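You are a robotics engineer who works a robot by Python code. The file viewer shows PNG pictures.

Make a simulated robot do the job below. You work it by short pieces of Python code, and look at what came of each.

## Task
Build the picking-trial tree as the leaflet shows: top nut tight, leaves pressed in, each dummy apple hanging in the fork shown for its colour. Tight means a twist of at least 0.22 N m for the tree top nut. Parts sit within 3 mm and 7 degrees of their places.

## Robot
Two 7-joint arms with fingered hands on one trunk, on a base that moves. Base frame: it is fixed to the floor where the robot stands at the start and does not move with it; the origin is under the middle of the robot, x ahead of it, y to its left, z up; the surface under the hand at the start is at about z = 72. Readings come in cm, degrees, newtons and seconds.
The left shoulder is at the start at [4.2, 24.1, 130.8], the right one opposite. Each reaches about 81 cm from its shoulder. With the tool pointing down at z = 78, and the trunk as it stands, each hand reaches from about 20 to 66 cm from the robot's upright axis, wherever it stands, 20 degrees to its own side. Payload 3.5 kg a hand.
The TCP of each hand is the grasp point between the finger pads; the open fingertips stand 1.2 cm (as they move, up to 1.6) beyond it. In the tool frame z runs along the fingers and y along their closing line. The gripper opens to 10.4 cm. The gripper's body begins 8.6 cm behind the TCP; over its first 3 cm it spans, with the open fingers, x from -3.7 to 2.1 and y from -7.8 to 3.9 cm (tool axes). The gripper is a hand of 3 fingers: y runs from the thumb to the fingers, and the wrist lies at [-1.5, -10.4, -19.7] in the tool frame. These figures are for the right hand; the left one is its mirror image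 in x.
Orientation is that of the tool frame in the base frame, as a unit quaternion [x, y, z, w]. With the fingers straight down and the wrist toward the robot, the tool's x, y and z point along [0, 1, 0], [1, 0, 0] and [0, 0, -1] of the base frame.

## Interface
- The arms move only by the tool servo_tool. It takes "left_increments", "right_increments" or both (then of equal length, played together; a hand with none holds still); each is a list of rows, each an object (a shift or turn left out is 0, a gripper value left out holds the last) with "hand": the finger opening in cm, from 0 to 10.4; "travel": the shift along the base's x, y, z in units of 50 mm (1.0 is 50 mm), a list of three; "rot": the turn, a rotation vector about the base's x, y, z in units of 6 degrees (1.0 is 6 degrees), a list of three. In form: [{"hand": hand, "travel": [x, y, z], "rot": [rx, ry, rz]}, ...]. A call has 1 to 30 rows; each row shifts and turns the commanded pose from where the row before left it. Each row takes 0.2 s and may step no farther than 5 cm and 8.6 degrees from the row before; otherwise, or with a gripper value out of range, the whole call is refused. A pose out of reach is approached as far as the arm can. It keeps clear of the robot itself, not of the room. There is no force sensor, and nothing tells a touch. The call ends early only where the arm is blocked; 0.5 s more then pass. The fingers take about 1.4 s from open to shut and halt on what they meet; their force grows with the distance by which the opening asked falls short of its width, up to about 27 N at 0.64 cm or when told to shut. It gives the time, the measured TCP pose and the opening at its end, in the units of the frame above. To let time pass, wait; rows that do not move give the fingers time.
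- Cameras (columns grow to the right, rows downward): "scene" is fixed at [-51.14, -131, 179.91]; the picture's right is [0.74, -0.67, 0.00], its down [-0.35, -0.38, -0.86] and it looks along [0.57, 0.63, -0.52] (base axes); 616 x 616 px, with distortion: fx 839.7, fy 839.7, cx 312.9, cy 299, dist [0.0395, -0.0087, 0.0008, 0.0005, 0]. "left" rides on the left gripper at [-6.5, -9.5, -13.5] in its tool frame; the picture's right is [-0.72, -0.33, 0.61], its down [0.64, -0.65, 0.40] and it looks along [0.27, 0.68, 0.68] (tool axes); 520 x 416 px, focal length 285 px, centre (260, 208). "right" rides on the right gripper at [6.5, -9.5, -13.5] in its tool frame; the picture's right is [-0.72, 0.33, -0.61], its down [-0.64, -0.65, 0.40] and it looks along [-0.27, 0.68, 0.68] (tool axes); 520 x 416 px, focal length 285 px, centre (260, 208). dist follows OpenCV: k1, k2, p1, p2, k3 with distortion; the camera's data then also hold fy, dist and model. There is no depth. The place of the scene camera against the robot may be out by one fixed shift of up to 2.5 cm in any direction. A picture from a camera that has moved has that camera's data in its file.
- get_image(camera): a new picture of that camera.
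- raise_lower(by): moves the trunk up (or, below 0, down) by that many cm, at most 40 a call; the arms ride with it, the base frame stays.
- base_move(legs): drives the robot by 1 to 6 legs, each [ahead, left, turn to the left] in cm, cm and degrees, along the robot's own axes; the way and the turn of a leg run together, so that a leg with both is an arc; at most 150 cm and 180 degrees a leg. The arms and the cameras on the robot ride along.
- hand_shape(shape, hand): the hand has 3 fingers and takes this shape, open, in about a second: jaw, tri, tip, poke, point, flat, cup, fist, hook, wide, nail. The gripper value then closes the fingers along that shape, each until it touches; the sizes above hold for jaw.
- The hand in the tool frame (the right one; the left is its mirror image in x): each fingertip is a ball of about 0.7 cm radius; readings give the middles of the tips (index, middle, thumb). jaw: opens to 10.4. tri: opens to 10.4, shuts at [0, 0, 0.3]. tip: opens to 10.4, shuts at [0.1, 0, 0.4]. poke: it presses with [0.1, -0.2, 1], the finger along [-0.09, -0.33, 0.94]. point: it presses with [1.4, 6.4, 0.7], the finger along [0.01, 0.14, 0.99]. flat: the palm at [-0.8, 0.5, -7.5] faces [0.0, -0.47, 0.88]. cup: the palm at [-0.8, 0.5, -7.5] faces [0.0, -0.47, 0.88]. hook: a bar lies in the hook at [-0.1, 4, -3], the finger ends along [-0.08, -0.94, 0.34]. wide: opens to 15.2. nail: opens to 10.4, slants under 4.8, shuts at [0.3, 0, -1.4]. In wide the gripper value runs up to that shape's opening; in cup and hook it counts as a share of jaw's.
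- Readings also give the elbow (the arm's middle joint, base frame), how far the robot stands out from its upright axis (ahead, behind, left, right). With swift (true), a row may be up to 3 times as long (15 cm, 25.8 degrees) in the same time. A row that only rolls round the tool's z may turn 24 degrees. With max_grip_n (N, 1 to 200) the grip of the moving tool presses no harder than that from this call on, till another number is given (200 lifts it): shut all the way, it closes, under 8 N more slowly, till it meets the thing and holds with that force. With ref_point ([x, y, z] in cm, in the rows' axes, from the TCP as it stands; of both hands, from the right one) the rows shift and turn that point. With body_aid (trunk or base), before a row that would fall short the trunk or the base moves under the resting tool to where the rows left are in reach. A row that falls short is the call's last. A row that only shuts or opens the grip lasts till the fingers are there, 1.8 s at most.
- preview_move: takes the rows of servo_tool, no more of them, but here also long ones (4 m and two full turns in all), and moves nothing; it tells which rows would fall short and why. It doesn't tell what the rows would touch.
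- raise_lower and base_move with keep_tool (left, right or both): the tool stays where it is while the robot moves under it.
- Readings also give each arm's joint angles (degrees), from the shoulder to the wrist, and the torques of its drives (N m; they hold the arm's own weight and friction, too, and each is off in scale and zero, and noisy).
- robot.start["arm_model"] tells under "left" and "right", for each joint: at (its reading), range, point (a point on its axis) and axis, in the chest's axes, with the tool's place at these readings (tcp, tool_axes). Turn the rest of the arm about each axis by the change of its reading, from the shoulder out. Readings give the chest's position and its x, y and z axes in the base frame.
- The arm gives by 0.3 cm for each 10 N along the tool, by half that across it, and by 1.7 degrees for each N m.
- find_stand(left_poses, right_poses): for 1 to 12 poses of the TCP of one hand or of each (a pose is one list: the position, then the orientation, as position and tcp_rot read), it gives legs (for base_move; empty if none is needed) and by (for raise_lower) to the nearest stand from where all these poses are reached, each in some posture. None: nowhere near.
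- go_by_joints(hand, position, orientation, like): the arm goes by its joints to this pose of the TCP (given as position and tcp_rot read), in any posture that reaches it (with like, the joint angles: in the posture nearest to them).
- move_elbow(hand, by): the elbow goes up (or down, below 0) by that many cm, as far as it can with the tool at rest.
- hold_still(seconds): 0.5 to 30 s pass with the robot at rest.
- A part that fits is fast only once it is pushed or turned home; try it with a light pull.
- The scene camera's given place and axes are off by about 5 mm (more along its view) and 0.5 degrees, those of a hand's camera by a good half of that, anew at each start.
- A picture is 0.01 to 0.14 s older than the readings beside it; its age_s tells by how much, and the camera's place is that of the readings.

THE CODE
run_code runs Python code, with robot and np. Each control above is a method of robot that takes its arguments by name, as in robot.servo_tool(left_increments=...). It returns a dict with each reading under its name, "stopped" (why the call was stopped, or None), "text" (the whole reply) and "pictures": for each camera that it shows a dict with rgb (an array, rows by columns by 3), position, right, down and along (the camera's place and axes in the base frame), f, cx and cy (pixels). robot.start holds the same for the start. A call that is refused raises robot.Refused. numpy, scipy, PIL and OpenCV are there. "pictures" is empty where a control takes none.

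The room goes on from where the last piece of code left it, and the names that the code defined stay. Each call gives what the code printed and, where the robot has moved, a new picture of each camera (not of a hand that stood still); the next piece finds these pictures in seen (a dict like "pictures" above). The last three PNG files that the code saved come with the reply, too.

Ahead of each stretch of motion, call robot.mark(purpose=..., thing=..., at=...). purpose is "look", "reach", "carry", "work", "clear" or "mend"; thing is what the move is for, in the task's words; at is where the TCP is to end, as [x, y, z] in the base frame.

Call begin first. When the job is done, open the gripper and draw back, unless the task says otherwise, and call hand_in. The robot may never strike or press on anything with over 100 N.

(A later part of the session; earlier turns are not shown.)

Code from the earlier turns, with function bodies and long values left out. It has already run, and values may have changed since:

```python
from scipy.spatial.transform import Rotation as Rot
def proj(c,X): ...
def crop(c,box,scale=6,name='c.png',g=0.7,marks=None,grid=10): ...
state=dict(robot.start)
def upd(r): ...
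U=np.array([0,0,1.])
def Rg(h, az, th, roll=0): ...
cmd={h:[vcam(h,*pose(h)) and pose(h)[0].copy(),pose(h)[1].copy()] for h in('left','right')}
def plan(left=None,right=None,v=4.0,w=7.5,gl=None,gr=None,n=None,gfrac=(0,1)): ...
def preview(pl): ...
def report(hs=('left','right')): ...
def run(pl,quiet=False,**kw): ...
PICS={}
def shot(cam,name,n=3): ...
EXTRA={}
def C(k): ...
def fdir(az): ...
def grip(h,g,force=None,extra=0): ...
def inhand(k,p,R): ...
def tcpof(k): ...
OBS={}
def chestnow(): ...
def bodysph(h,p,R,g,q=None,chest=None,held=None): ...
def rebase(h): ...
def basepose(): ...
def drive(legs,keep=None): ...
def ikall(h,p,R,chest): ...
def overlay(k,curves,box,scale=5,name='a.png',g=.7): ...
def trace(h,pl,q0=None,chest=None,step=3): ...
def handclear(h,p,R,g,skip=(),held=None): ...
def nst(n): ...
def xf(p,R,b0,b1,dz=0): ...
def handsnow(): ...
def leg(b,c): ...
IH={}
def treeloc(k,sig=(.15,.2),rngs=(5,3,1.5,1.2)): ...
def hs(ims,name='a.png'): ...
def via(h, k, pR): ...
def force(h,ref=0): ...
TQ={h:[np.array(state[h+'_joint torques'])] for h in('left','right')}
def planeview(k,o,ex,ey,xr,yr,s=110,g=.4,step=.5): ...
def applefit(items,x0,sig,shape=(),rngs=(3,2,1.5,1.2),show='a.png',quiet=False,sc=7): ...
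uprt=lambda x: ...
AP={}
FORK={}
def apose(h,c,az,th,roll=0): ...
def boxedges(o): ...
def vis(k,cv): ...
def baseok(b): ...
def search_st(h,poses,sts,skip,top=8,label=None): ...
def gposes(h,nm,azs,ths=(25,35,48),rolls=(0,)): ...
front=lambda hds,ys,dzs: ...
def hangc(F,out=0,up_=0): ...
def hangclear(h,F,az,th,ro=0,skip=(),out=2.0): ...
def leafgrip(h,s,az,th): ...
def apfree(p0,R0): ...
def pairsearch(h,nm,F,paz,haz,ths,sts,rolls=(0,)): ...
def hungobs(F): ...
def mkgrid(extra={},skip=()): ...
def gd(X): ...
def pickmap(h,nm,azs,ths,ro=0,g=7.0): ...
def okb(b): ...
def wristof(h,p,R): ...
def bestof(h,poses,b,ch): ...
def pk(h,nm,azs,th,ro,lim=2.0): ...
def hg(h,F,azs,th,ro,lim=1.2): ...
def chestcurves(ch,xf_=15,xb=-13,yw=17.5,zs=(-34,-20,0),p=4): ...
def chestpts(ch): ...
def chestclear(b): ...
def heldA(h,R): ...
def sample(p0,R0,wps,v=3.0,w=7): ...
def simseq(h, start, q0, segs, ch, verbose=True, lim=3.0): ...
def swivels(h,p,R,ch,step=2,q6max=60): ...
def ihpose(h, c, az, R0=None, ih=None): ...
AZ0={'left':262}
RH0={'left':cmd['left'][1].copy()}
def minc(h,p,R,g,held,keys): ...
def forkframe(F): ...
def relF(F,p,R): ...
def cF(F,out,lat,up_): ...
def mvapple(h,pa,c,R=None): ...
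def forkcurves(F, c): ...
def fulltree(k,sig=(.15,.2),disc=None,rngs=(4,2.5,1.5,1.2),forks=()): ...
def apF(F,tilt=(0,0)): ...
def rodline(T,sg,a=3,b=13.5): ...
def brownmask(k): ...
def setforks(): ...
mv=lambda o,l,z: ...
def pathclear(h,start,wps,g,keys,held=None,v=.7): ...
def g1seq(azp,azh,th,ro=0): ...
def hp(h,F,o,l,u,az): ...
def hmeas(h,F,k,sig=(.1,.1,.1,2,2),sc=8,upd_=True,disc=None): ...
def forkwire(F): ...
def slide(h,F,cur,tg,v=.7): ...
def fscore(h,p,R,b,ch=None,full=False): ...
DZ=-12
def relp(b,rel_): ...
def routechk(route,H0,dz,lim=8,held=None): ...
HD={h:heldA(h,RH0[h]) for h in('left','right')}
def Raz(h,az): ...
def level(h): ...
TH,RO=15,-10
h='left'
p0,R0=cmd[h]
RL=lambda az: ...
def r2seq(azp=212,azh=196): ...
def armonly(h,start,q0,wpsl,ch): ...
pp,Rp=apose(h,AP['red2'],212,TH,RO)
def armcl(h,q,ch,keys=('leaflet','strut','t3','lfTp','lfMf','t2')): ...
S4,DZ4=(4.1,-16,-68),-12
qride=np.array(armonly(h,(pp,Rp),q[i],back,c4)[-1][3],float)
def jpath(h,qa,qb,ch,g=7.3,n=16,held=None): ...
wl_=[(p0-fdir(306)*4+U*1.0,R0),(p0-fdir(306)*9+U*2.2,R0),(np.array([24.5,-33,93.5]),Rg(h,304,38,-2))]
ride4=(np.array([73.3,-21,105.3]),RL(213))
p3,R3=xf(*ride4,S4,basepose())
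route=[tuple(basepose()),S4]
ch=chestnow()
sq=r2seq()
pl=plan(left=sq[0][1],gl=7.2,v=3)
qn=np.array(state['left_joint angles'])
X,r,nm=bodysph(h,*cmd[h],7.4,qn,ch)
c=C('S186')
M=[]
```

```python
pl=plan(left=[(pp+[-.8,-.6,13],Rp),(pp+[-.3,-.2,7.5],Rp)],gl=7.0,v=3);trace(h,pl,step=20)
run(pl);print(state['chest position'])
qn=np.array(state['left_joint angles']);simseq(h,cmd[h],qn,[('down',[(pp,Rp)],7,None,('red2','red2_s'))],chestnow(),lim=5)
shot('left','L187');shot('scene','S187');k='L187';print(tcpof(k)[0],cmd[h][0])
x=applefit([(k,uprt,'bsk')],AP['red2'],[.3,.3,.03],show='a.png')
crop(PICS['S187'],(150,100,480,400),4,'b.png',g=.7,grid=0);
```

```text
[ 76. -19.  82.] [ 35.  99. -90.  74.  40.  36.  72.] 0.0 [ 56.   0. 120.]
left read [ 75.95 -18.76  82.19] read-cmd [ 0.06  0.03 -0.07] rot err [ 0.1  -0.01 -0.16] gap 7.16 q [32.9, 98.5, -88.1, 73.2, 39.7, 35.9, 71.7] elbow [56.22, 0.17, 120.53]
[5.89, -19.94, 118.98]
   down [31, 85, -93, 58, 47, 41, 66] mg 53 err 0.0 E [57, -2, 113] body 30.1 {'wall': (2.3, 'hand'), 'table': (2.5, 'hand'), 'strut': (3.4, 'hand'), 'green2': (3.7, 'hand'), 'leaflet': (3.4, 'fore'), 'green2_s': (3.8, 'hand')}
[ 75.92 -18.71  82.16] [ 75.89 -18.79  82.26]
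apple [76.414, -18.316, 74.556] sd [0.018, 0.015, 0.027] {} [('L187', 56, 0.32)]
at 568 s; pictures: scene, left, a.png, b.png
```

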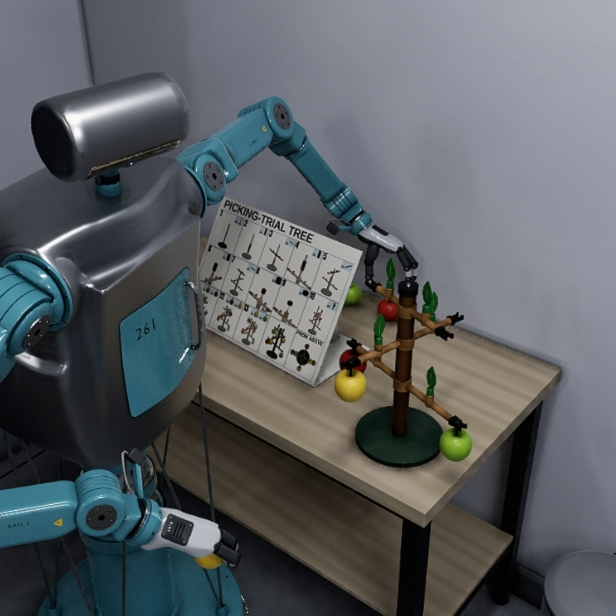

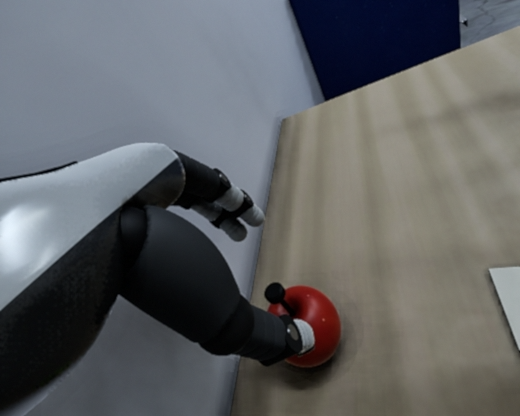

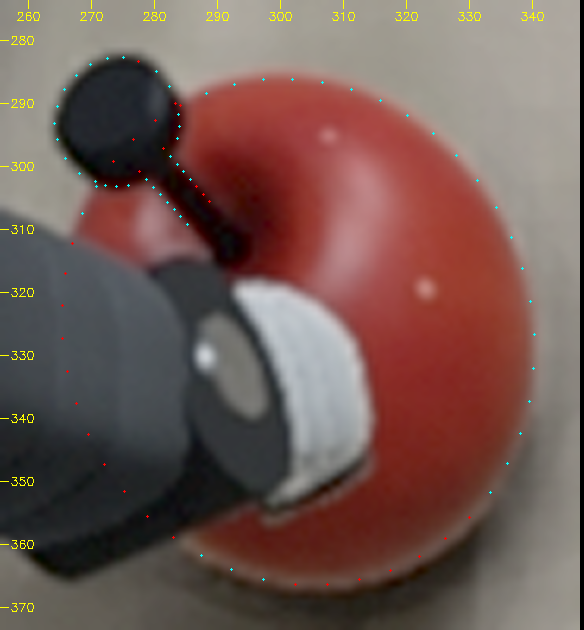

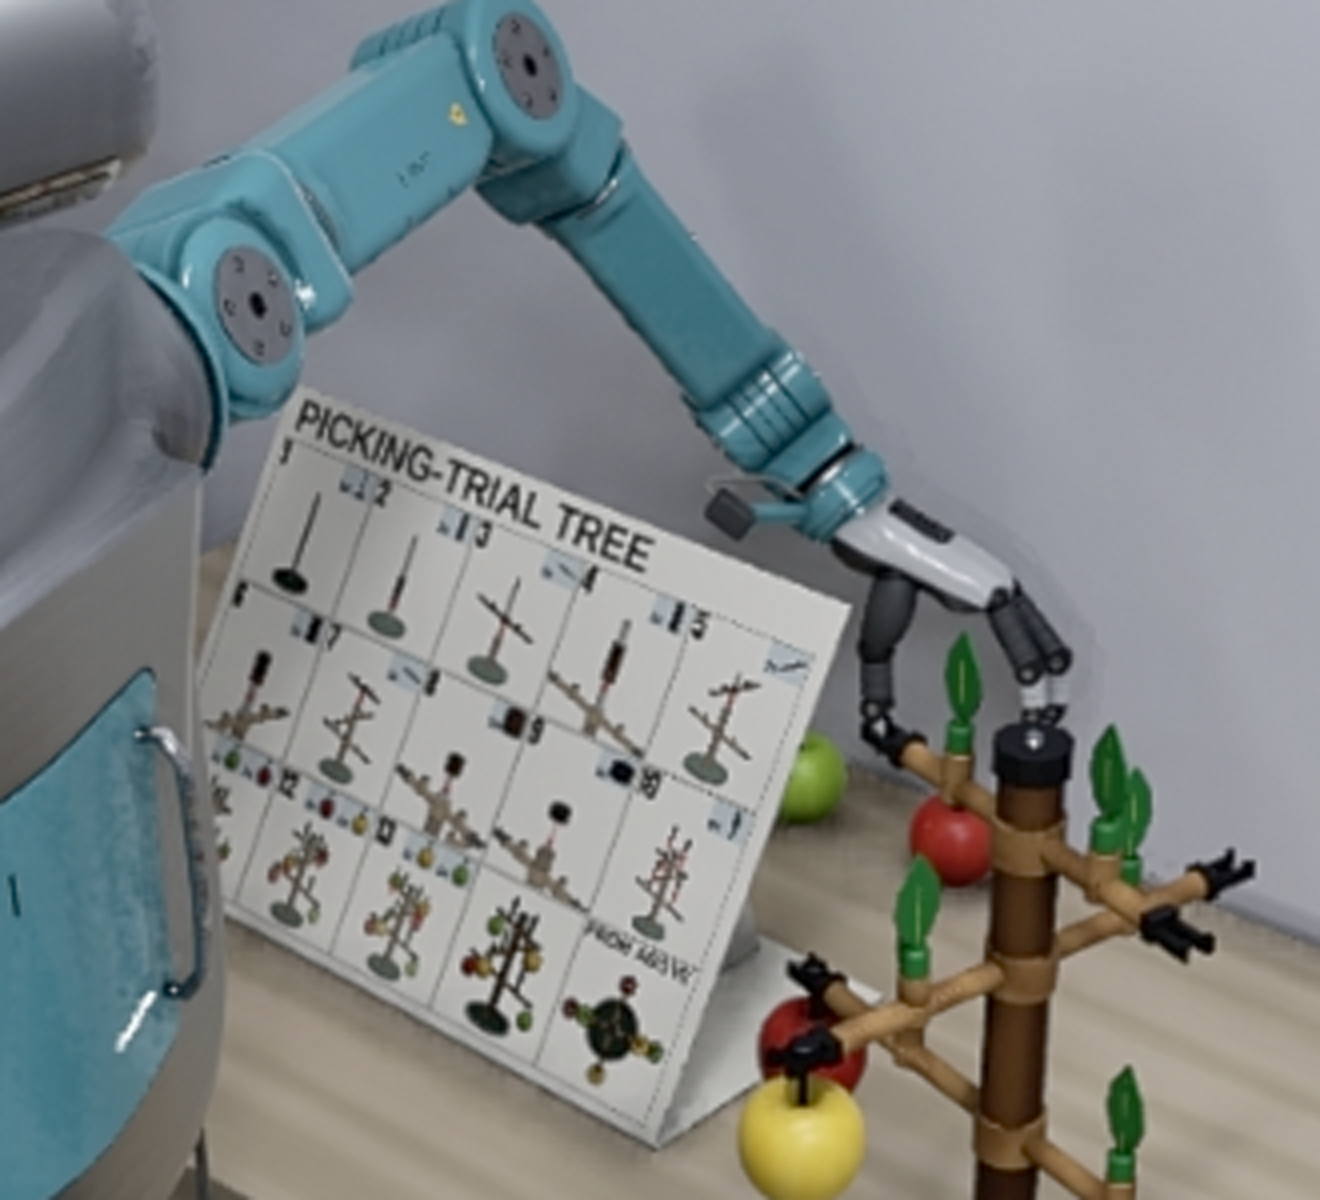

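```python
cg=np.r_[x[:2],74.56];c=cg;OBS['red2']=('cap',c,c,2.55);OBS['red2_s']=('cap',c+2*U,c+4.8*U,.65)
pg=via(h,k,apose(h,cg,212,TH,RO));wl_=[(pg[0]-pg[1][:,2]*2.5*.4+U*1.5,pg[1]),pg]
d=pathclear(h,cmd[h],wl_,7.1,('red2','red2_s','wall','table','green2','leaflet'));print({k_:v.min().round(2) for k_,v in d.items()},d['red2'].round(1))
run(plan(left=wl_,v=1.6));print(state['chest position'],armcl(h,np.array(state['left_joint angles']),chestnow()))
shot('left','L188');shot('scene','S188');k='L188';print(tcpof(k)[0],cmd[h][0])
x=applefit([(k,uprt,'bsk')],cg,[.3,.3,.02],show='a.png');print(inhand(k,x[:3],np.eye(3))[0])
```

```text
{'red2': np.float64(0.79), 'red2_s': np.float64(2.05), 'wall': np.float64(1.99), 'table': np.float64(1.09), 'green2': np.float64(3.67), 'leaflet': np.float64(6.32)} [4.5 4.  3.5 3.  2.5 2.  1.6 1.3 1.1 0.9 0.8 0.8]
left read [ 76.39 -18.62  74.83] read-cmd [ 0.09 -0.08 -0.04] rot err [ 0.1  -0.01 -0.16] gap 7.16 q [29.7, 84.6, -91.3, 57.1, 45.7, 41.3, 67.4] elbow [56.86, -2.29, 113.34]
[5.9, -19.94, 118.98] 3.5
[ 76.41 -18.66  74.72] [ 76.3  -18.54  74.87]
apple [76.474, -18.401, 74.557] sd [0.02, 0.017, 0.017] {} [('L188', 44, 0.17)]
[ 0.23 -0.2   0.07]
at 570 s; pictures: scene, left, a.png
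```

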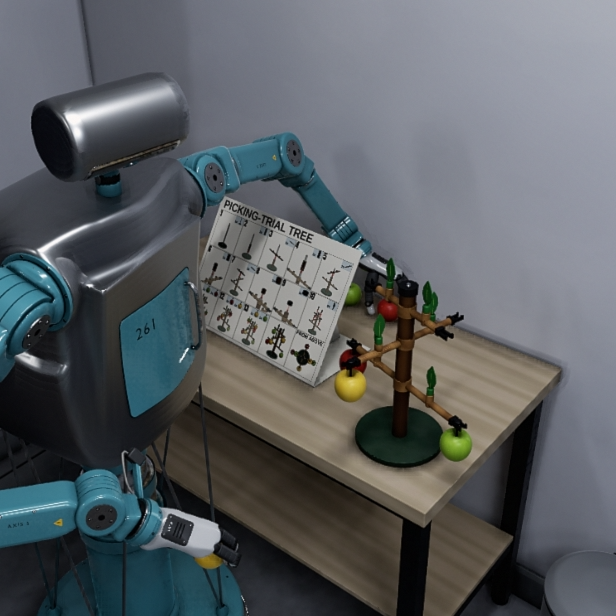

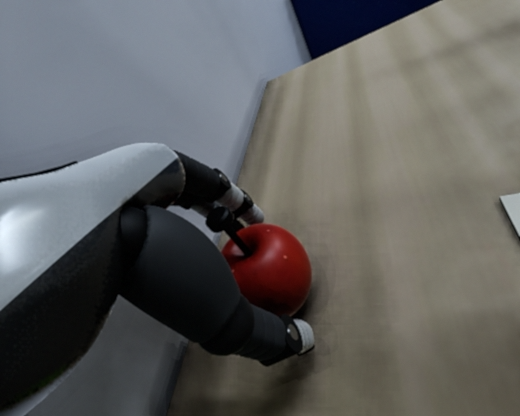

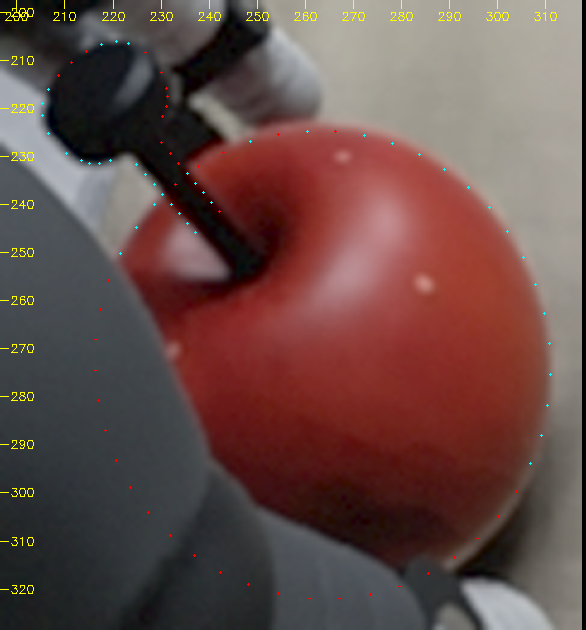

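```python
grip(h,4.5,force=15)
shot('left','L189');k='L189';pf=apfree(np.array(x[:3]),np.eye(3));x=applefit([(k,pf,'bsk')],[0]*5,[.15,.15,.02,2,2],show='a.png');IH[h]=inhand(k,*pf(x));print(IH[h][0])
for kk in('red2','red2_s'): OBS.pop(kk)
AZ0[h]=212;RH0[h]=cmd[h][1].copy();level(h);HD[h]=heldA(h,RH0[h]);p0,R0=cmd[h];qn=np.array(state['left_joint angles']);ch=chestnow()
for az in(180,188,196,204):
    print(az,[ (o,handclear(h,*hp(h,'MF',o,0,u,az),g)) for o,u,g in((2.4,.75,4.8),(0,.75,4.8),(0,0,7.2))])
```

```text
left gap 4.75 tips [[-0.6, 3.01, 0.36], [1.26, 3.14, 0.39], [-0.01, -3.21, 0.3]] stopped None t 571.2
apple [0.099, -0.096, 0.008, -1.076, -0.492] sd [0.019, 0.025, 0.019, 0.374, 0.423] {} [('L189', 37, 0.22)]
[ 0.25 -0.07  0.08]
levelled by 1.2
180 [(2.4, {'t2': 2.5}), (0, {'t2': 1.9}), (0, {'t2': 1.9})]
188 [(2.4, {'t2': 2.5}), (0, {'t2': 1.9}), (0, {'t2': 1.8})]
196 [(2.4, {'t2': 2.3}), (0, {'t2': 1.8, 't3': 2.3}), (0, {'t2': 1.7, 't3': 1.9})]
204 [(2.4, {'t2': 2.0}), (0, {'t2': 1.7, 't3': 1.4, 't3s0': 2.2, 'lfTp': 1.5}), (0, {'t2': 1.7, 't3': 0.9, 't3s0': 2.0, 'lfTp': 1.5})]
at 571 s; pictures: scene, left, a.png
```

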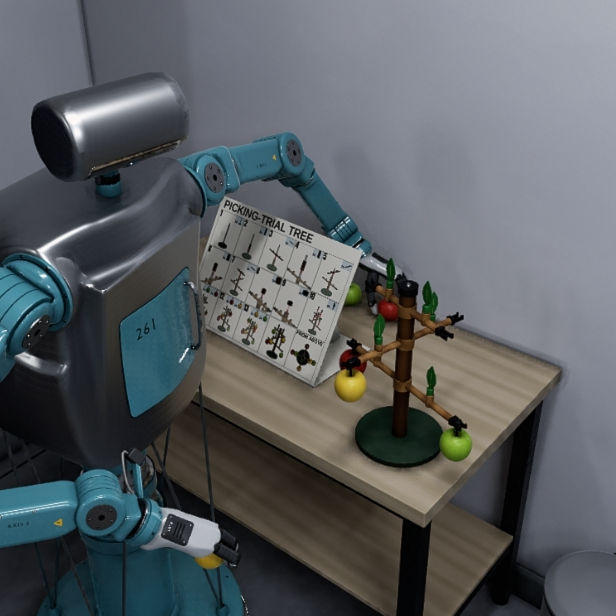

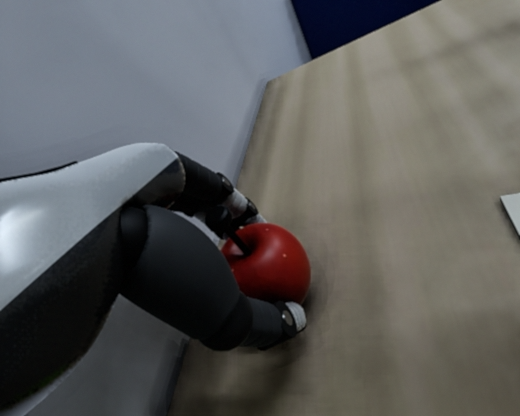

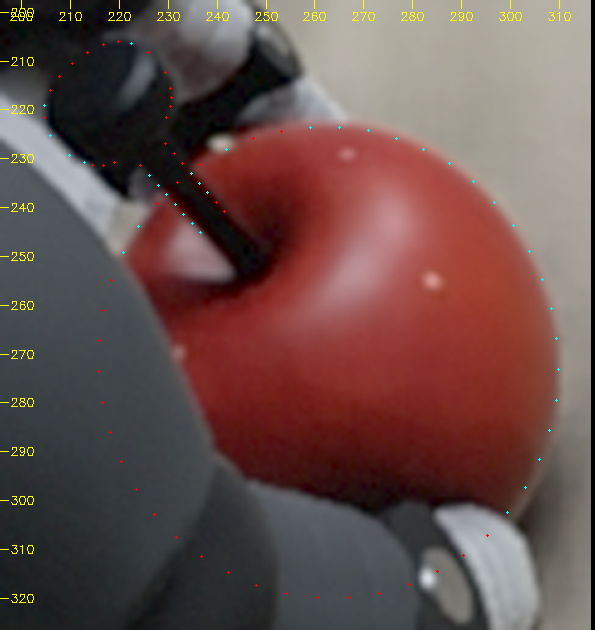

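```python
qs,mg,E,S,W=ikall(h,p0,R0,ch);i0=int(np.argmin(np.abs(qs-qn).sum(1)));QS=[qn,qs[(i0-1)%72],qs[(i0+1)%72]];print([q.round(0) for q in QS])
def carry(v,AZ):
    end=[hp(h,'MF',5,0,.7,AZ),hp(h,'MF',2.5,0,.75,AZ)]
    if v==0: return [(p0+[-.2,-.4,3.5],R0),(np.array([76.5,-28,84.]),Raz(h,210)),(np.array([73,-44,89.]),Raz(h,198))]+end
    if v==1: return [(p0+[-.2,-.4,3.5],R0),(np.array([76,-22,90.]),Raz(h,210)),(np.array([72,-40,93.]),Raz(h,198))]+end
    if v==2: return [(p0+[-.2,-.4,3.5],R0),(np.array([76,-30,82.]),Raz(h,205)),(np.array([73,-47,86.]),Raz(h,190))]+end
    if v==3: return [(p0+[-.2,-.4,3.5],R0),(np.array([75,-24,86.]),Raz(h,203)),(np.array([71,-40,90.]),Raz(h,186))]+end
for v in range(4):
    for q_ in QS:
        q,_,inf=simseq(h,cmd[h],q_,[('carry',carry(v,184),4.8,HD[h],('table',)),('in',[hp(h,'MF',0,0,.75,184)],4.8,None,())],ch,verbose=False,lim=4)
        print(v,*inf[0][1:8],inf[0][-1],'| in',inf[1][1],inf[1][3],inf[1][5],inf[1][7])
```

```text
[array([ 30.,  85., -91.,  57.,  46.,  41.,  67.]), array([ -0.,  84., -56.,  58.,  38.,  39.,  71.]), array([  47.,   85., -112.,   58.,   51.,   43.,   65.])]
0 [60, 72, -61, 87, -77, 38, 168] mg 4 err 0.0 E [58, -11, 112] {'wall': (2.4, 'hand'), 't2': (0.5, 'held')} | in [60, 73, -63, 94, -83, 35, 172] 0 1.2 [58, -10, 113]
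0 [-51, 121, 20, 87, 6, 17, 112] mg 9 err 0.0 E [58, -16, 125] {'wall': (2.4, 'hand'), 't2': (0.5, 'held')} | in [-48, 120, 18, 94, 5, 12, 112] 18 0.0 [58, -16, 125]
0 [76, 73, -82, 87, -70, 33, 165] mg 7 err 0.0 E [59, -11, 115] {'wall': (2.4, 'hand'), 't2': (0.5, 'held')} | in [77, 75, -85, 94, -77, 30, 172] 0 0.6 [59, -10, 115]
1 [-52, 120, 22, 87, 1, 17, 116] mg 10 err 0.0 E [58, -16, 124] {'wall': (2.4, 'hand'), 't2': (0.5, 'held')} | in [-49, 119, 20, 94, 0, 12, 116] 17 0.0 [58, -15, 125]
1 [-47, 131, 5, 87, 46, 23, 81] mg 14 err 0.0 E [57, -20, 128] {'wall': (2.4, 'hand'), 't2': (0.5, 'held')} | in [-45, 129, 7, 94, 47, 17, 78] 18 0.0 [57, -19, 128]
1 [40, 64, -31, 87, -90, 49, 170] mg 2 err 0.0 E [57, -11, 108] {'wall': (2.4, 'hand'), 'leaflet': (2.4, 'upper'), 't2': (0.5, 'held')} | in [37, 66, -31, 94, -93, 47, 172] 0 1.5 [57, -10, 108]
2 [80, 73, -87, 87, -68, 32, 164] mg 8 err 0.0 E [59, -11, 115] {'wall': (2.4, 'hand'), 't2': (0.5, 'held')} | in [81, 75, -89, 94, -75, 29, 172] 0 0.4 [59, -10, 116]
2 [56, 71, -56, 87, -79, 40, 168] mg 4 err 0.0 E [58, -11, 112] {'wall': (2.4, 'hand'), 'leaflet': (3.9, 'upper'), 't2': (0.5, 'held')} | in [56, 73, -58, 94, -84, 37, 172] 0 1.3 [58, -10, 112]
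2 [98, 72, -111, 87, -57, 26, 159] mg 13 err 0.0 E [59, -12, 118] {'wall': (2.4, 'hand'), 't2': (0.5, 'held')} | in [102, 74, -115, 94, -66, 23, 169] 3 0.0 [59, -11, 118]
3 [52, 70, -50, 87, -82, 42, 169] mg 3 err 0.0 E [58, -11, 111] {'wall': (2.3, 'hand'), 't2': (0.5, 'held')} | in [51, 72, -51, 94, -86, 39, 172] 0 1.4 [58, -10, 111]
3 [-48, 125, 13, 87, 27, 19, 95] mg 13 err 0.0 E [58, -18, 126] {'wall': (2.3, 'hand'), 't2': (0.5, 'held')} | in [-46, 124, 13, 94, 27, 13, 94] 20 0.0 [58, -17, 127]
3 [68, 73, -72, 87, -74, 35, 167] mg 5 err 0.0 E [59, -11, 114] {'wall': (2.3, 'hand'), 't2': (0.5, 'held')} | in [69, 74, -74, 94, -80, 32, 172] 0 1.0 [59, -10, 114]
at 571 s; pictures: none, as the robot has not moved
```

```python
def flip(q): q=np.array(q,float).copy();q[4]=(q[4]+360)%360-180;q[5]*=-1;q[6]=(q[6]+360)%360-180;return q
for AZ in(184,192):
    ps,Rs_=hp(h,'MF',0,0,.75,AZ);qs,mg,E,S,W=ikall(h,ps,Rs_,ch);print(AZ)
    for i in range(72):
        cl=armcl(h,qs[i],ch)
        if cl>2 and E[i,1]>-25 and mg[i]>5:
            wp=carry(1,AZ);back=[wp[::-1][:4]+[wp[0],(p0,R0)]]
            print('  ',qs[i].round(0),E[i].round(0),cl,armonly(h,(ps,Rs_),qs[i],back,ch))
```

```text
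184
   [ 38.  66. -32.  94.  87. -46.  -4.] [ 57. -10. 108.] 3.1 [(0, 2.6, 18.6, [136, 115, -147, 65, 158, -35, -77], 110)]
   [ 43.  69. -41.  94.  90. -43.  -4.] [ 58. -10. 110.] 4.6 [(0, 2.6, 18.6, [136, 115, -147, 65, 158, -35, -77], 110)]
   [ 51.  72. -51.  94.  94. -39.  -4.] [ 58. -10. 111.] 5.9 [(0, 2.6, 18.6, [136, 115, -147, 65, 158, -35, -77], 110)]
   [ 61.  74. -64.  94.  97. -35.  -5.] [ 58. -10. 113.] 6.5 [(0, 2.6, 18.6, [136, 115, -147, 65, 158, -35, -77], 110)]
   [ 73.  75. -80.  94. 102. -31.  -6.] [ 59. -10. 115.] 7.1 [(0, 2.6, 18.6, [136, 115, -147, 65, 158, -35, -77], 110)]
   [ 86.  75. -96.  94. 107. -28.  -8.] [ 59. -11. 116.] 7.6 [(0, 2.6, 18.6, [136, 115, -147, 65, 158, -35, -77], 110)]
   [  99.   74. -112.   94.  113.  -24.  -10.] [ 59. -11. 118.] 8.1 [(0, 2.4, 17.0, [139, 116, -147, 64, 154, -36, -75], 109)]
   [ 110.   72. -126.   94.  120.  -21.  -15.] [ 59. -12. 119.] 8.5 [(0, -0.8, 9.5, [152, 122, -147, 60, 132, -42, -65], 105)]
   [ 118.   70. -137.   94.  129.  -18.  -21.] [ 59. -13. 121.] 9.0 [(0, -2.8, 5.6, [157, 126, -147, 58, 121, -46, -61], 103)]
   [-56. 113.  34.  94. -38.  15. 149.] [ 59. -13. 122.] 9.3 [(0, -3.5, 1.0, [-21, 53, 28, 58, -62, 47, 120], 103)]
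   [-52. 116.  27.  94. -21.  13. 135.] [ 59. -14. 124.] 9.6 [(5, -3.6, 0.0, [-15, 48, 37, 58, -77, 54, 123], 100)]
   [-49. 119.  20.  94.  -2.  12. 118.] [ 58. -15. 125.] 9.9 [(11, 3.6, 0.0, [38, 85, -102, 58, 49, 42, 66], 114)]
   [-47. 122.  15.  94.  19.  13. 101.] [ 58. -16. 126.] 10.1 [(14, 3.5, 0.0, [23, 85, -84, 58, 45, 41, 68], 113)]
   [-45. 126.  10.  94.  36.  15.  87.] [ 57. -18. 127.] 10.2 [(16, 3.3, 0.0, [10, 84, -68, 58, 41, 40, 69], 113)]
   [-45. 129.   6.  94.  49.  17.  76.] [ 57. -19. 128.] 10.3 [(14, 3.2, 0.0, [-1, 84, -55, 58, 38, 39, 71], 113)]
   [-44. 133.   2.  94.  59.  20.  69.] [ 56. -20. 129.] 10.4 [(10, 3.0, 0.0, [-9, 83, -44, 58, 34, 38, 72], 113)]
   [-44. 136.  -1.  94.  66.  24.  65.] [ 55. -21. 130.] 10.4 [(7, 2.8, 0.0, [-16, 82, -36, 58, 30, 38, 74], 112)]
   [-44. 140.  -5.  94.  73.  27.  62.] [ 55. -23. 130.] 10.4 [(5, 2.6, 0.0, [-21, 81, -28, 58, 26, 37, 77], 112)]
   [ 37.  13.  30.  94.  39. -99. -31.] [ 43. -24.  94.] 3.8 [(12, -4.1, 0.0, [16, 31, 76, 58, 48, -84, -65], 95)]
   [ 35.  16.  27.  94.  42. -97. -28.] [ 43. -23.  94.] 3.1 [(14, -4.1, 0.0, [14, 31, 73, 58, 52, -82, -64], 95)]
   [ 34.  19.  24.  94.  46. -94. -25.] [ 44. -21.  94.] 2.4 [(17, -4.1, 0.0, [12, 32, 70, 58, 55, -81, -63], 95)]
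192
   [ 32.  66. -27.  99.  74. -46.  12.] [ 57.  -9. 107.] 2.4 [(0, 2.1, 18.6, [136, 115, -147, 65, 158, -35, -77], 110)]
   [ 37.  69. -35.  99.  76. -42.  13.] [ 57.  -9. 109.] 4.0 [(0, 2.6, 18.6, [136, 115, -147, 65, 158, -35, -77], 110)]
   [ 44.  72. -45.  99.  78. -38.  15.] [ 58.  -9. 111.] 5.4 [(0, 2.6, 18.6, [136, 115, -147, 65, 158, -35, -77], 110)]
   [ 54.  74. -57.  99.  81. -34.  16.] [ 58.  -9. 112.] 6.0 [(0, 2.6, 18.6, [136, 115, -147, 65, 158, -35, -77], 110)]
   [ 67.  76. -73.  99.  83. -30.  17.] [ 59.  -9. 114.] 6.6 [(0, 2.6, 18.6, [136, 115, -147, 65, 158, -35, -77], 110)]
   [ 82.  76. -91.  99.  85. -26.  18.] [ 59. -10. 116.] 7.1 [(0, 2.6, 18.6, [136, 115, -147, 65, 158, -35, -77], 110)]
   [  97.   76. -109.   99.   87.  -22.   19.] [ 59. -10. 118.] 7.6 [(0, 2.6, 18.6, [136, 115, -147, 65, 158, -35, -77], 110)]
   [ 109.   74. -124.   99.   90.  -18.   19.] [ 59. -11. 119.] 8.1 [(0, 0.7, 12.5, [148, 119, -147, 61, 141, -39, -69], 107)]
   [ 119.   72. -137.   99.   94.  -15.   18.] [ 59. -12. 121.] 8.4 [(0, -1.1, 9.0, [153, 122, -147, 59, 130, -42, -64], 105)]
   [-55. 111.  34.  99.  99. -11.  16.] [ 59. -13. 122.] 8.7 [(0, -2.8, 2.7, [-24, 58, 22, 58, 130, -42, -64], 104)]
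   [-50. 115.  26.  99. 108.  -7.  10.] [ 59. -14. 124.] 9.1 [(0, -2.8, 2.6, [-24, 58, 22, 58, 130, -42, -64], 104)]
   [-47. 118.  20.  99. 135.  -3. -14.] [ 58. -15. 125.] 9.3 [(2, -3.4, 0.0, [-22, 55, 26, 58, 122, -45, -62], 103)]
   [-45. 121.  14.  99.  36.   3.  89.] [ 58. -16. 126.] 9.4 [(18, 3.3, 0.0, [11, 85, -69, 58, 41, 40, 69], 113)]
   [-43. 125.  10.  99.  69.   6.  58.] [ 57. -17. 128.] 9.6 [(11, 2.9, 0.0, [-14, 82, -38, 58, 31, 38, 74], 113)]
   [-43. 129.   6.  99.  80.  10.  50.] [ 57. -18. 129.] 9.6 [(9, 2.7, 0.0, [-18, 82, -32, 58, 28, 37, 75], 112)]
   [-42. 132.   2.  99.  85.  14.  48.] [ 56. -20. 130.] 9.6 [(8, 2.6, 0.0, [-20, 81, -30, 58, 27, 37, 76], 112)]
   [-42. 136.  -1.  99.  89.  18.  47.] [ 55. -21. 130.] 9.6 [(6, 2.5, 0.0, [-22, 81, -26, 58, 25, 37, 77], 112)]
   [-42. 140.  -5.  99.  92.  22.  47.] [ 55. -22. 131.] 9.6 [(5, 2.4, 0.0, [-24, 80, -22, 58, 21, 36, 79], 112)]
   [ 35.  10.  31.  99.  33. -97. -25.] [ 41. -24.  93.] 3.6 [(11, -4.2, 0.0, [16, 31, 76, 58, 48, -84, -65], 95)]
   [ 33.  13.  28.  99.  37. -94. -22.] [ 42. -22.  93.] 4.0 [(14, -4.1, 0.0, [14, 31, 73, 58, 51, -83, -64], 95)]
   [ 31.  16.  25.  99.  40. -92. -19.] [ 43. -21.  93.] 3.3 [(16, -4.1, 0.0, [12, 32, 71, 58, 55, -81, -63], 95)]
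   [ 30.  20.  22.  99.  43. -89. -16.] [ 44. -20.  94.] 2.7 [(19, -4.0, 0.0, [10, 33, 68, 58, 58, -79, -62], 95)]
   [ 28.  23.  19.  99.  46. -87. -13.] [ 45. -18.  94.] 2.1 [(22, -4.0, 0.0, [7, 34, 65, 58, 62, -77, -60], 95)]
at 571 s; pictures: none, as the robot has not moved
```

```python
AZ=186
wl_=[(p0+[-.2,-.4,3.5],R0),(np.array([76,-21.5,89.5]),Raz(h,210)),(np.array([73,-36,93.]),Raz(h,201))]
end=[(np.array([69,-47,92.]),Raz(h,192)),hp(h,'MF',5,0,.8,AZ),hp(h,'MF',2.5,0,.75,AZ)]
simseq(h,cmd[h],qn,[('c1',wl_,4.8,HD[h],('table',)),('c2',end,4.8,HD[h],()),('in',[hp(h,'MF',0,0,.75,AZ)],4.8,None,())],ch,lim=4)
pl=plan(left=wl_,v=3);preview(pl)
robot.mark(purpose='carry',thing='red dummy apple to the far middle fork',at=[float(x) for x in end[-1][0]])
run(pl);print(state['chest position'])
simseq(h,cmd[h],state['left_joint angles'],[('c2',end,4.8,HD[h],()),('in',[hp(h,'MF',0,0,.75,AZ)],4.8,None,())],chestnow(),lim=4);
```

```text
c1 [-6, 106, -25, 85, -1, 24, 116] mg 38 err 0.0 E [57, -5, 125] body 30.2 {'wall': (2.4, 'hand')}
   c2 [-51, 120, 21, 89, 3, 15, 115] mg 12 err 0.0 E [58, -16, 125] body 27.4 {'t2': (0.5, 'held')}
   in [-48, 120, 19, 95, 2, 10, 116] mg 18 err 0.0 E [58, -15, 125] body 27.7 {'t2': (1.9, 'hand'), 't3': (3.8, 'hand')}
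every row is in reach
left fingertips at the last pose, as now bent (base frame): [[73.6, -39.0, 93.1], [75.3, -38.5, 92.7], [71.7, -33.1, 92.2]]
left read [ 73.06 -35.99  92.89] read-cmd [ 0.06  0.01 -0.11] rot err [ 0.07 -0.02  0.17] gap 4.7 q [-4.9, 105.1, -24.5, 84.3, -5.5, 24.6, 118.9] elbow [57.13, -4.26, 124.62]
[5.8, -19.83, 119.07]
   c2 [-52, 119, 22, 88, -1, 15, 118] mg 10 err 0.0 E [58, -16, 124] body 27.5 {'t2': (0.5, 'held')}
   in [-49, 119, 20, 95, -1, 10, 119] mg 17 err 0.0 E [58, -15, 125] body 27.7 {'t2': (1.9, 'hand'), 't3': (3.8, 'hand')}
at 574 s; pictures: scene, left
```

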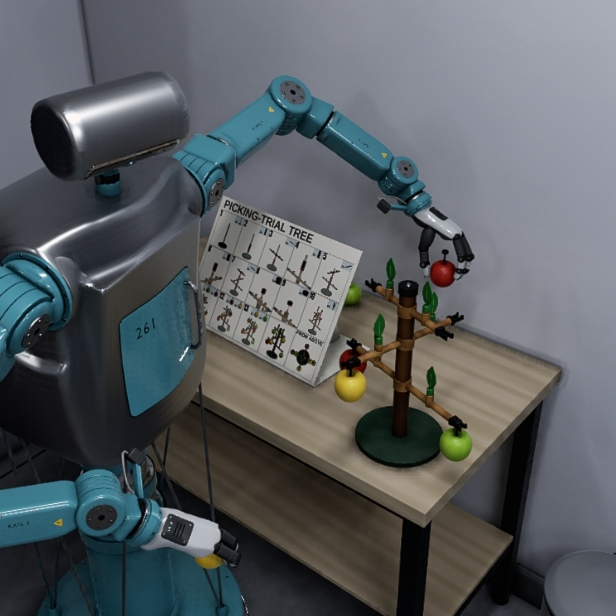

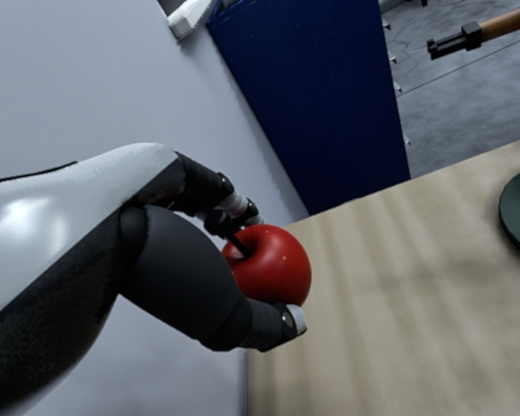

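```python
end=[(np.array([68.5,-46.5,92.]),Raz(h,192)),hp(h,'MF',5,0,.85,AZ),hp(h,'MF',2.6,0,.85,AZ)]
pl=plan(left=end,v=2.5);preview(pl);run(pl)
r_,hk=hmeas(h,'MF','L190',sig=(.03,.03,.03,2,2))
shot('scene','S190');fulltree('S190',sig=(.02,.03),disc=lambda u,v:(u>0))
x=applefit([('S190',apF('MF'),'bsk')],[r_[0],r_[1],hk,0,0],[.04,.3,.3,.5,.5],show=None)
u=proj(C('S190'),FORK['MF'][0]);bx=(u[0]-22,u[1]-22,u[0]+30,u[1]+32);hs([overlay('S190',forkwire('MF'),bx,13,None,.5),overlay('S190',[],bx,13,None,.5)],'c.png')
```

```text
every row is in reach
left fingertips at the last pose, as now bent (base frame): [[60.8, -54.0, 91.1], [62.4, -53.8, 90.7], [60.5, -47.8, 90.2]]
left read [ 61.15 -51.    90.77] read-cmd [ 0.17 -0.   -0.21] rot err [-0.1  -0.16  0.  ] gap 4.7 q [-51.3, 119.6, 21.4, 88.1, 1.6, 14.9, 116.1] elbow [58.25, -15.67, 124.76]
locate L190 [ 0.08  0.19  0.05 -0.41 -0.05  0.53] [13, 25, 0, 4] med 0.27
tcp [ 60.99 -51.03  90.74] cmd [ 60.98 -51.    90.98]
apple [-0.001, 0.032, -0.019, -1.336, 1.566] sd [0.017, 0.026, 0.025, 0.483, 0.303] {} [('L190', 29, 0.41)]
MF stem at fork level (out,lat) [2.7  0.14] knob underside over prongs 0.58 tilt (out,lat) deg [1.4 2.1]
locate S190 [ 0.01  0.02  0.01 -0.01 -0.    0.02] [212, 104, 54, 46, 62, 61] med 0.14
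apple [2.701, 0.116, 0.506, 0.327, 0.04] sd [0.039, 0.04, 0.039, 0.403, 0.413] {} [('S190', 62, 0.09)]
at 577 s; pictures: scene, left, a.png, b.png, c.png
```

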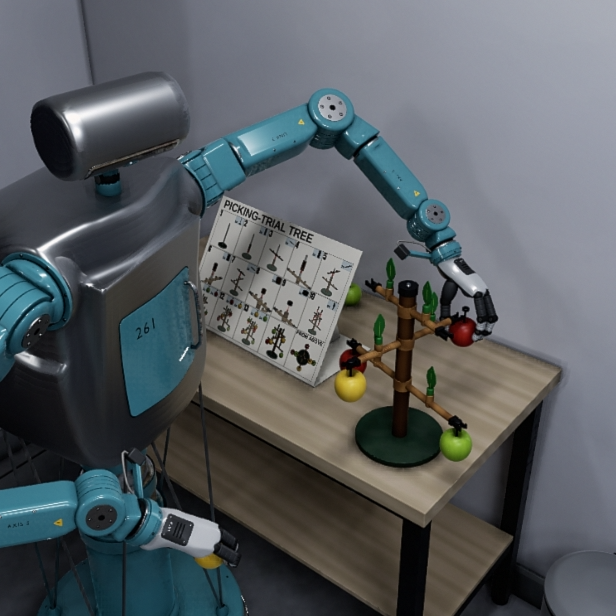

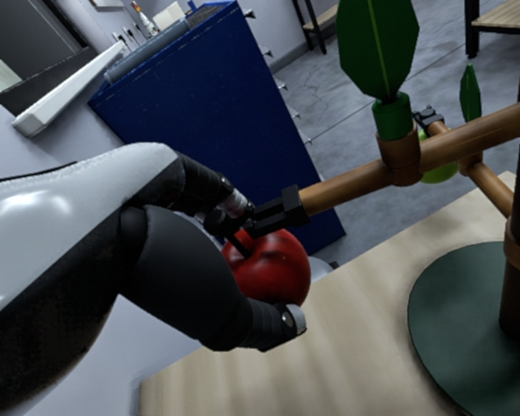

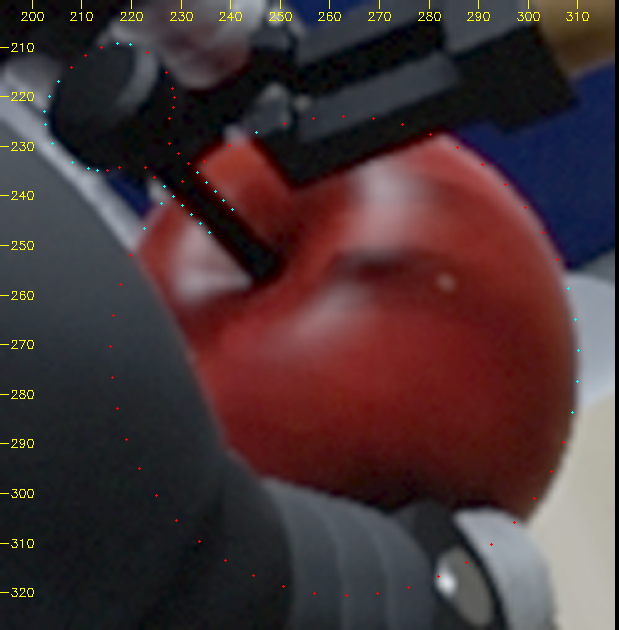

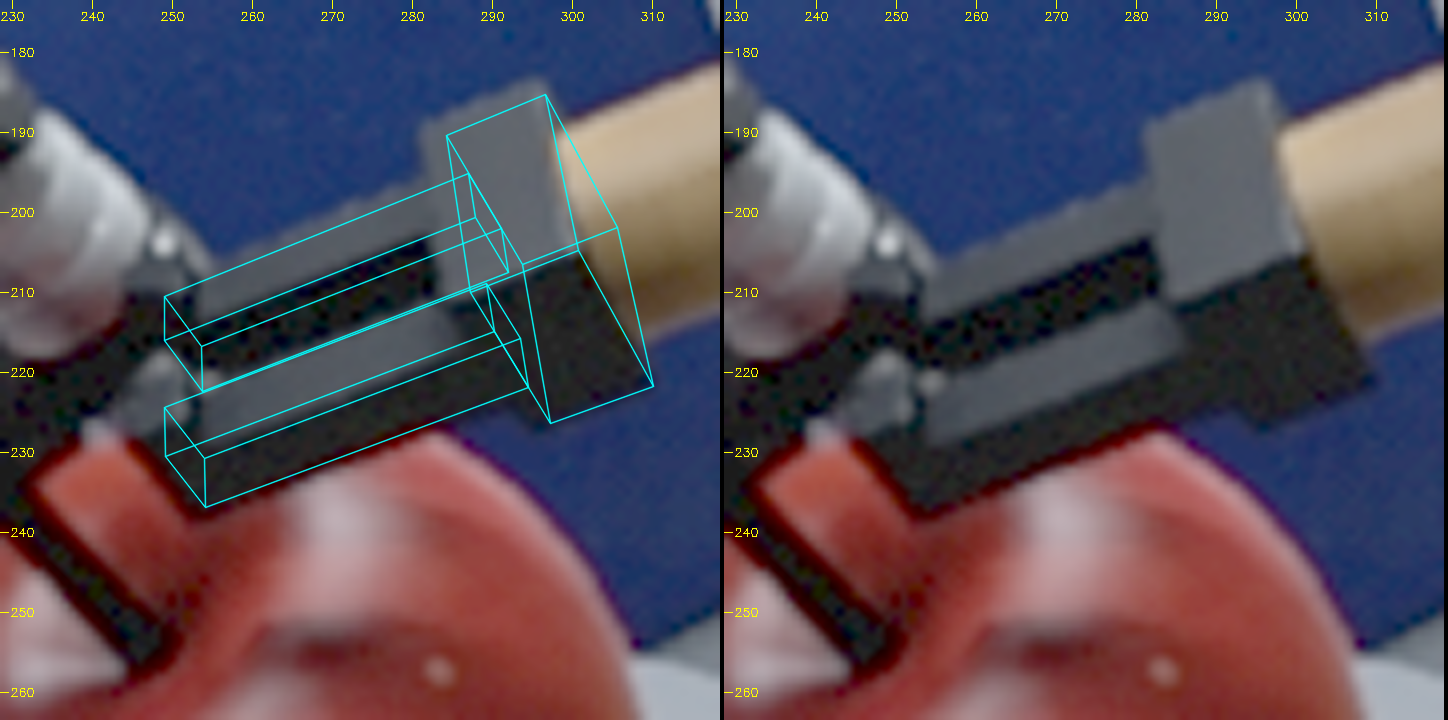

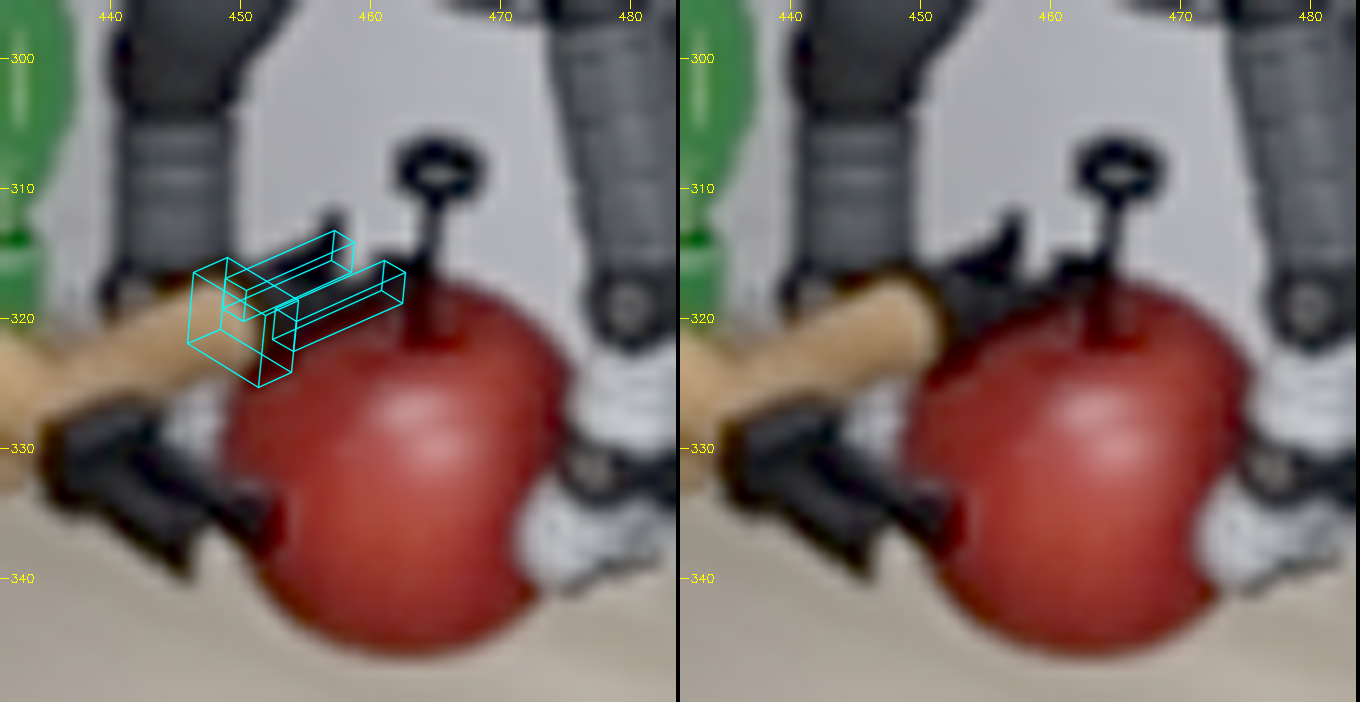

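```python
ims=[]
for k_,F,sg in(('L190','MF',1),('L162','LL',1),('L161','LL',1)):
    s,Rf=forkframe(F);cl=Rf.T@(C(k_)['position']-s);print(k_,cl.round(1));sg=np.sign(cl[1])
    a=planeview(k_,s+Rf[:,1]*.72*sg,Rf[:,0],U,(-2.2,2.2),(-1.0,1.2),s=130,g=.35)
    b=planeview(k_,s+U*.27,Rf[:,0],-Rf[:,1]*sg,(-2.2,2.2),(-1.2,1.6),s=130,g=.35)
    ims.append(np.vstack([a,b]))
hs(ims,'a.png')
```

```text
L190 [-3.5 10.3  9.2]
L162 [ 2.  11.6 10. ]
L161 [ 4.2 16.2  9.8]
at 577 s; pictures: a.png
```

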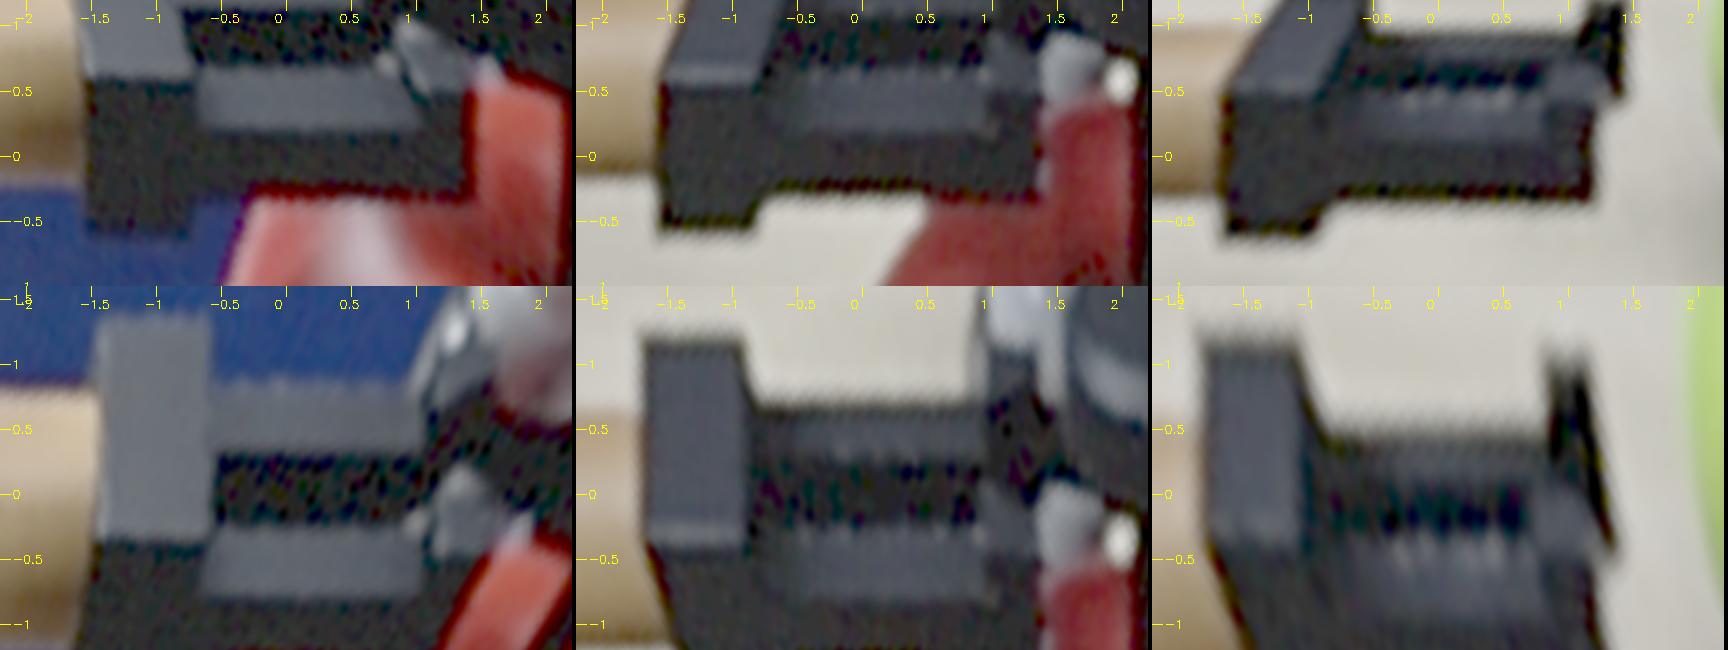

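```python
s,az_=FORK['MF'];FORK['MF']=(s-fdir(az_)*.14,az_)
TQ['left']=[np.array(state['left_joint torques'])]
cur=[2.56,.11,.54,1.0,1.2]
pl=plan(left=slide(h,'MF',cur,[(1.8,0,.72,.3,.3),(0.7,0,.72,0,0),(0.06,0,.6,0,0),(0.0,0,.2,0,0)]),v=.6,w=2);trace(h,pl,step=4);run(pl)
force(h);r_,hk=hmeas(h,'MF','L191',sig=(.03,.03,.03,1,1))
shot('scene','S191');EXTRA['S191']=EXTRA['S190'].copy()
x=applefit([('S191',apF('MF'),'bk')],[r_[0],r_[1],hk,0,0],[.05,.2,.3,.3,.3],show='a.png')
k_='L191';s,Rf=forkframe('MF');hs([planeview(k_,s+Rf[:,1]*.72,Rf[:,0],U,(-2.2,2.2),(-1.0,2.2),s=130,g=.35),planeview(k_,s,Rf[:,0],U,(-2.2,2.2),(-1.6,1.6),s=130,g=.35)],'c.png')
```

```text
[ 60. -51.  91.] [-48. 121.  18.  91.   1.  12. 118.] 0.0 [ 58. -16. 126.]
   [ 59. -51.  91.] [-48. 121.  18.  95.   1.   9. 118.] 0.0 [ 58. -16. 126.]
left read [ 58.59 -50.59  90.52] read-cmd [ 0.08  0.15 -0.12] rot err [0.13 0.49 0.12] gap 4.7 q [-48.1, 120.9, 18.0, 94.4, 1.6, 9.7, 117.4] elbow [57.94, -15.89, 125.78]
left force on thing [-0.3 -2.2 -2.4]
locate L191 [ 0.22 -0.02  0.14 -0.16  0.15  0.28] [15, 23, 0, 8] med 0.19
tcp [ 58.43 -50.82  90.38] cmd [ 58.51 -50.74  90.64]
apple [0.002, 0.006, 0.008, 0.386, 0.645] sd [0.017, 0.026, 0.026, 0.561, 0.356] {} [('L191', 15, 0.34)]
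MF stem at fork level (out,lat) [ 0.02 -0.05] knob underside over prongs 0.24 tilt (out,lat) deg [1.5 0.2]
apple [0.012, 0.064, 0.238, 0.112, -0.016] sd [0.048, 0.055, 0.05, 0.278, 0.285] {} [('S191', 38, 0.13)]
at 578 s; pictures: scene, left, b.png, a.png, c.png
```

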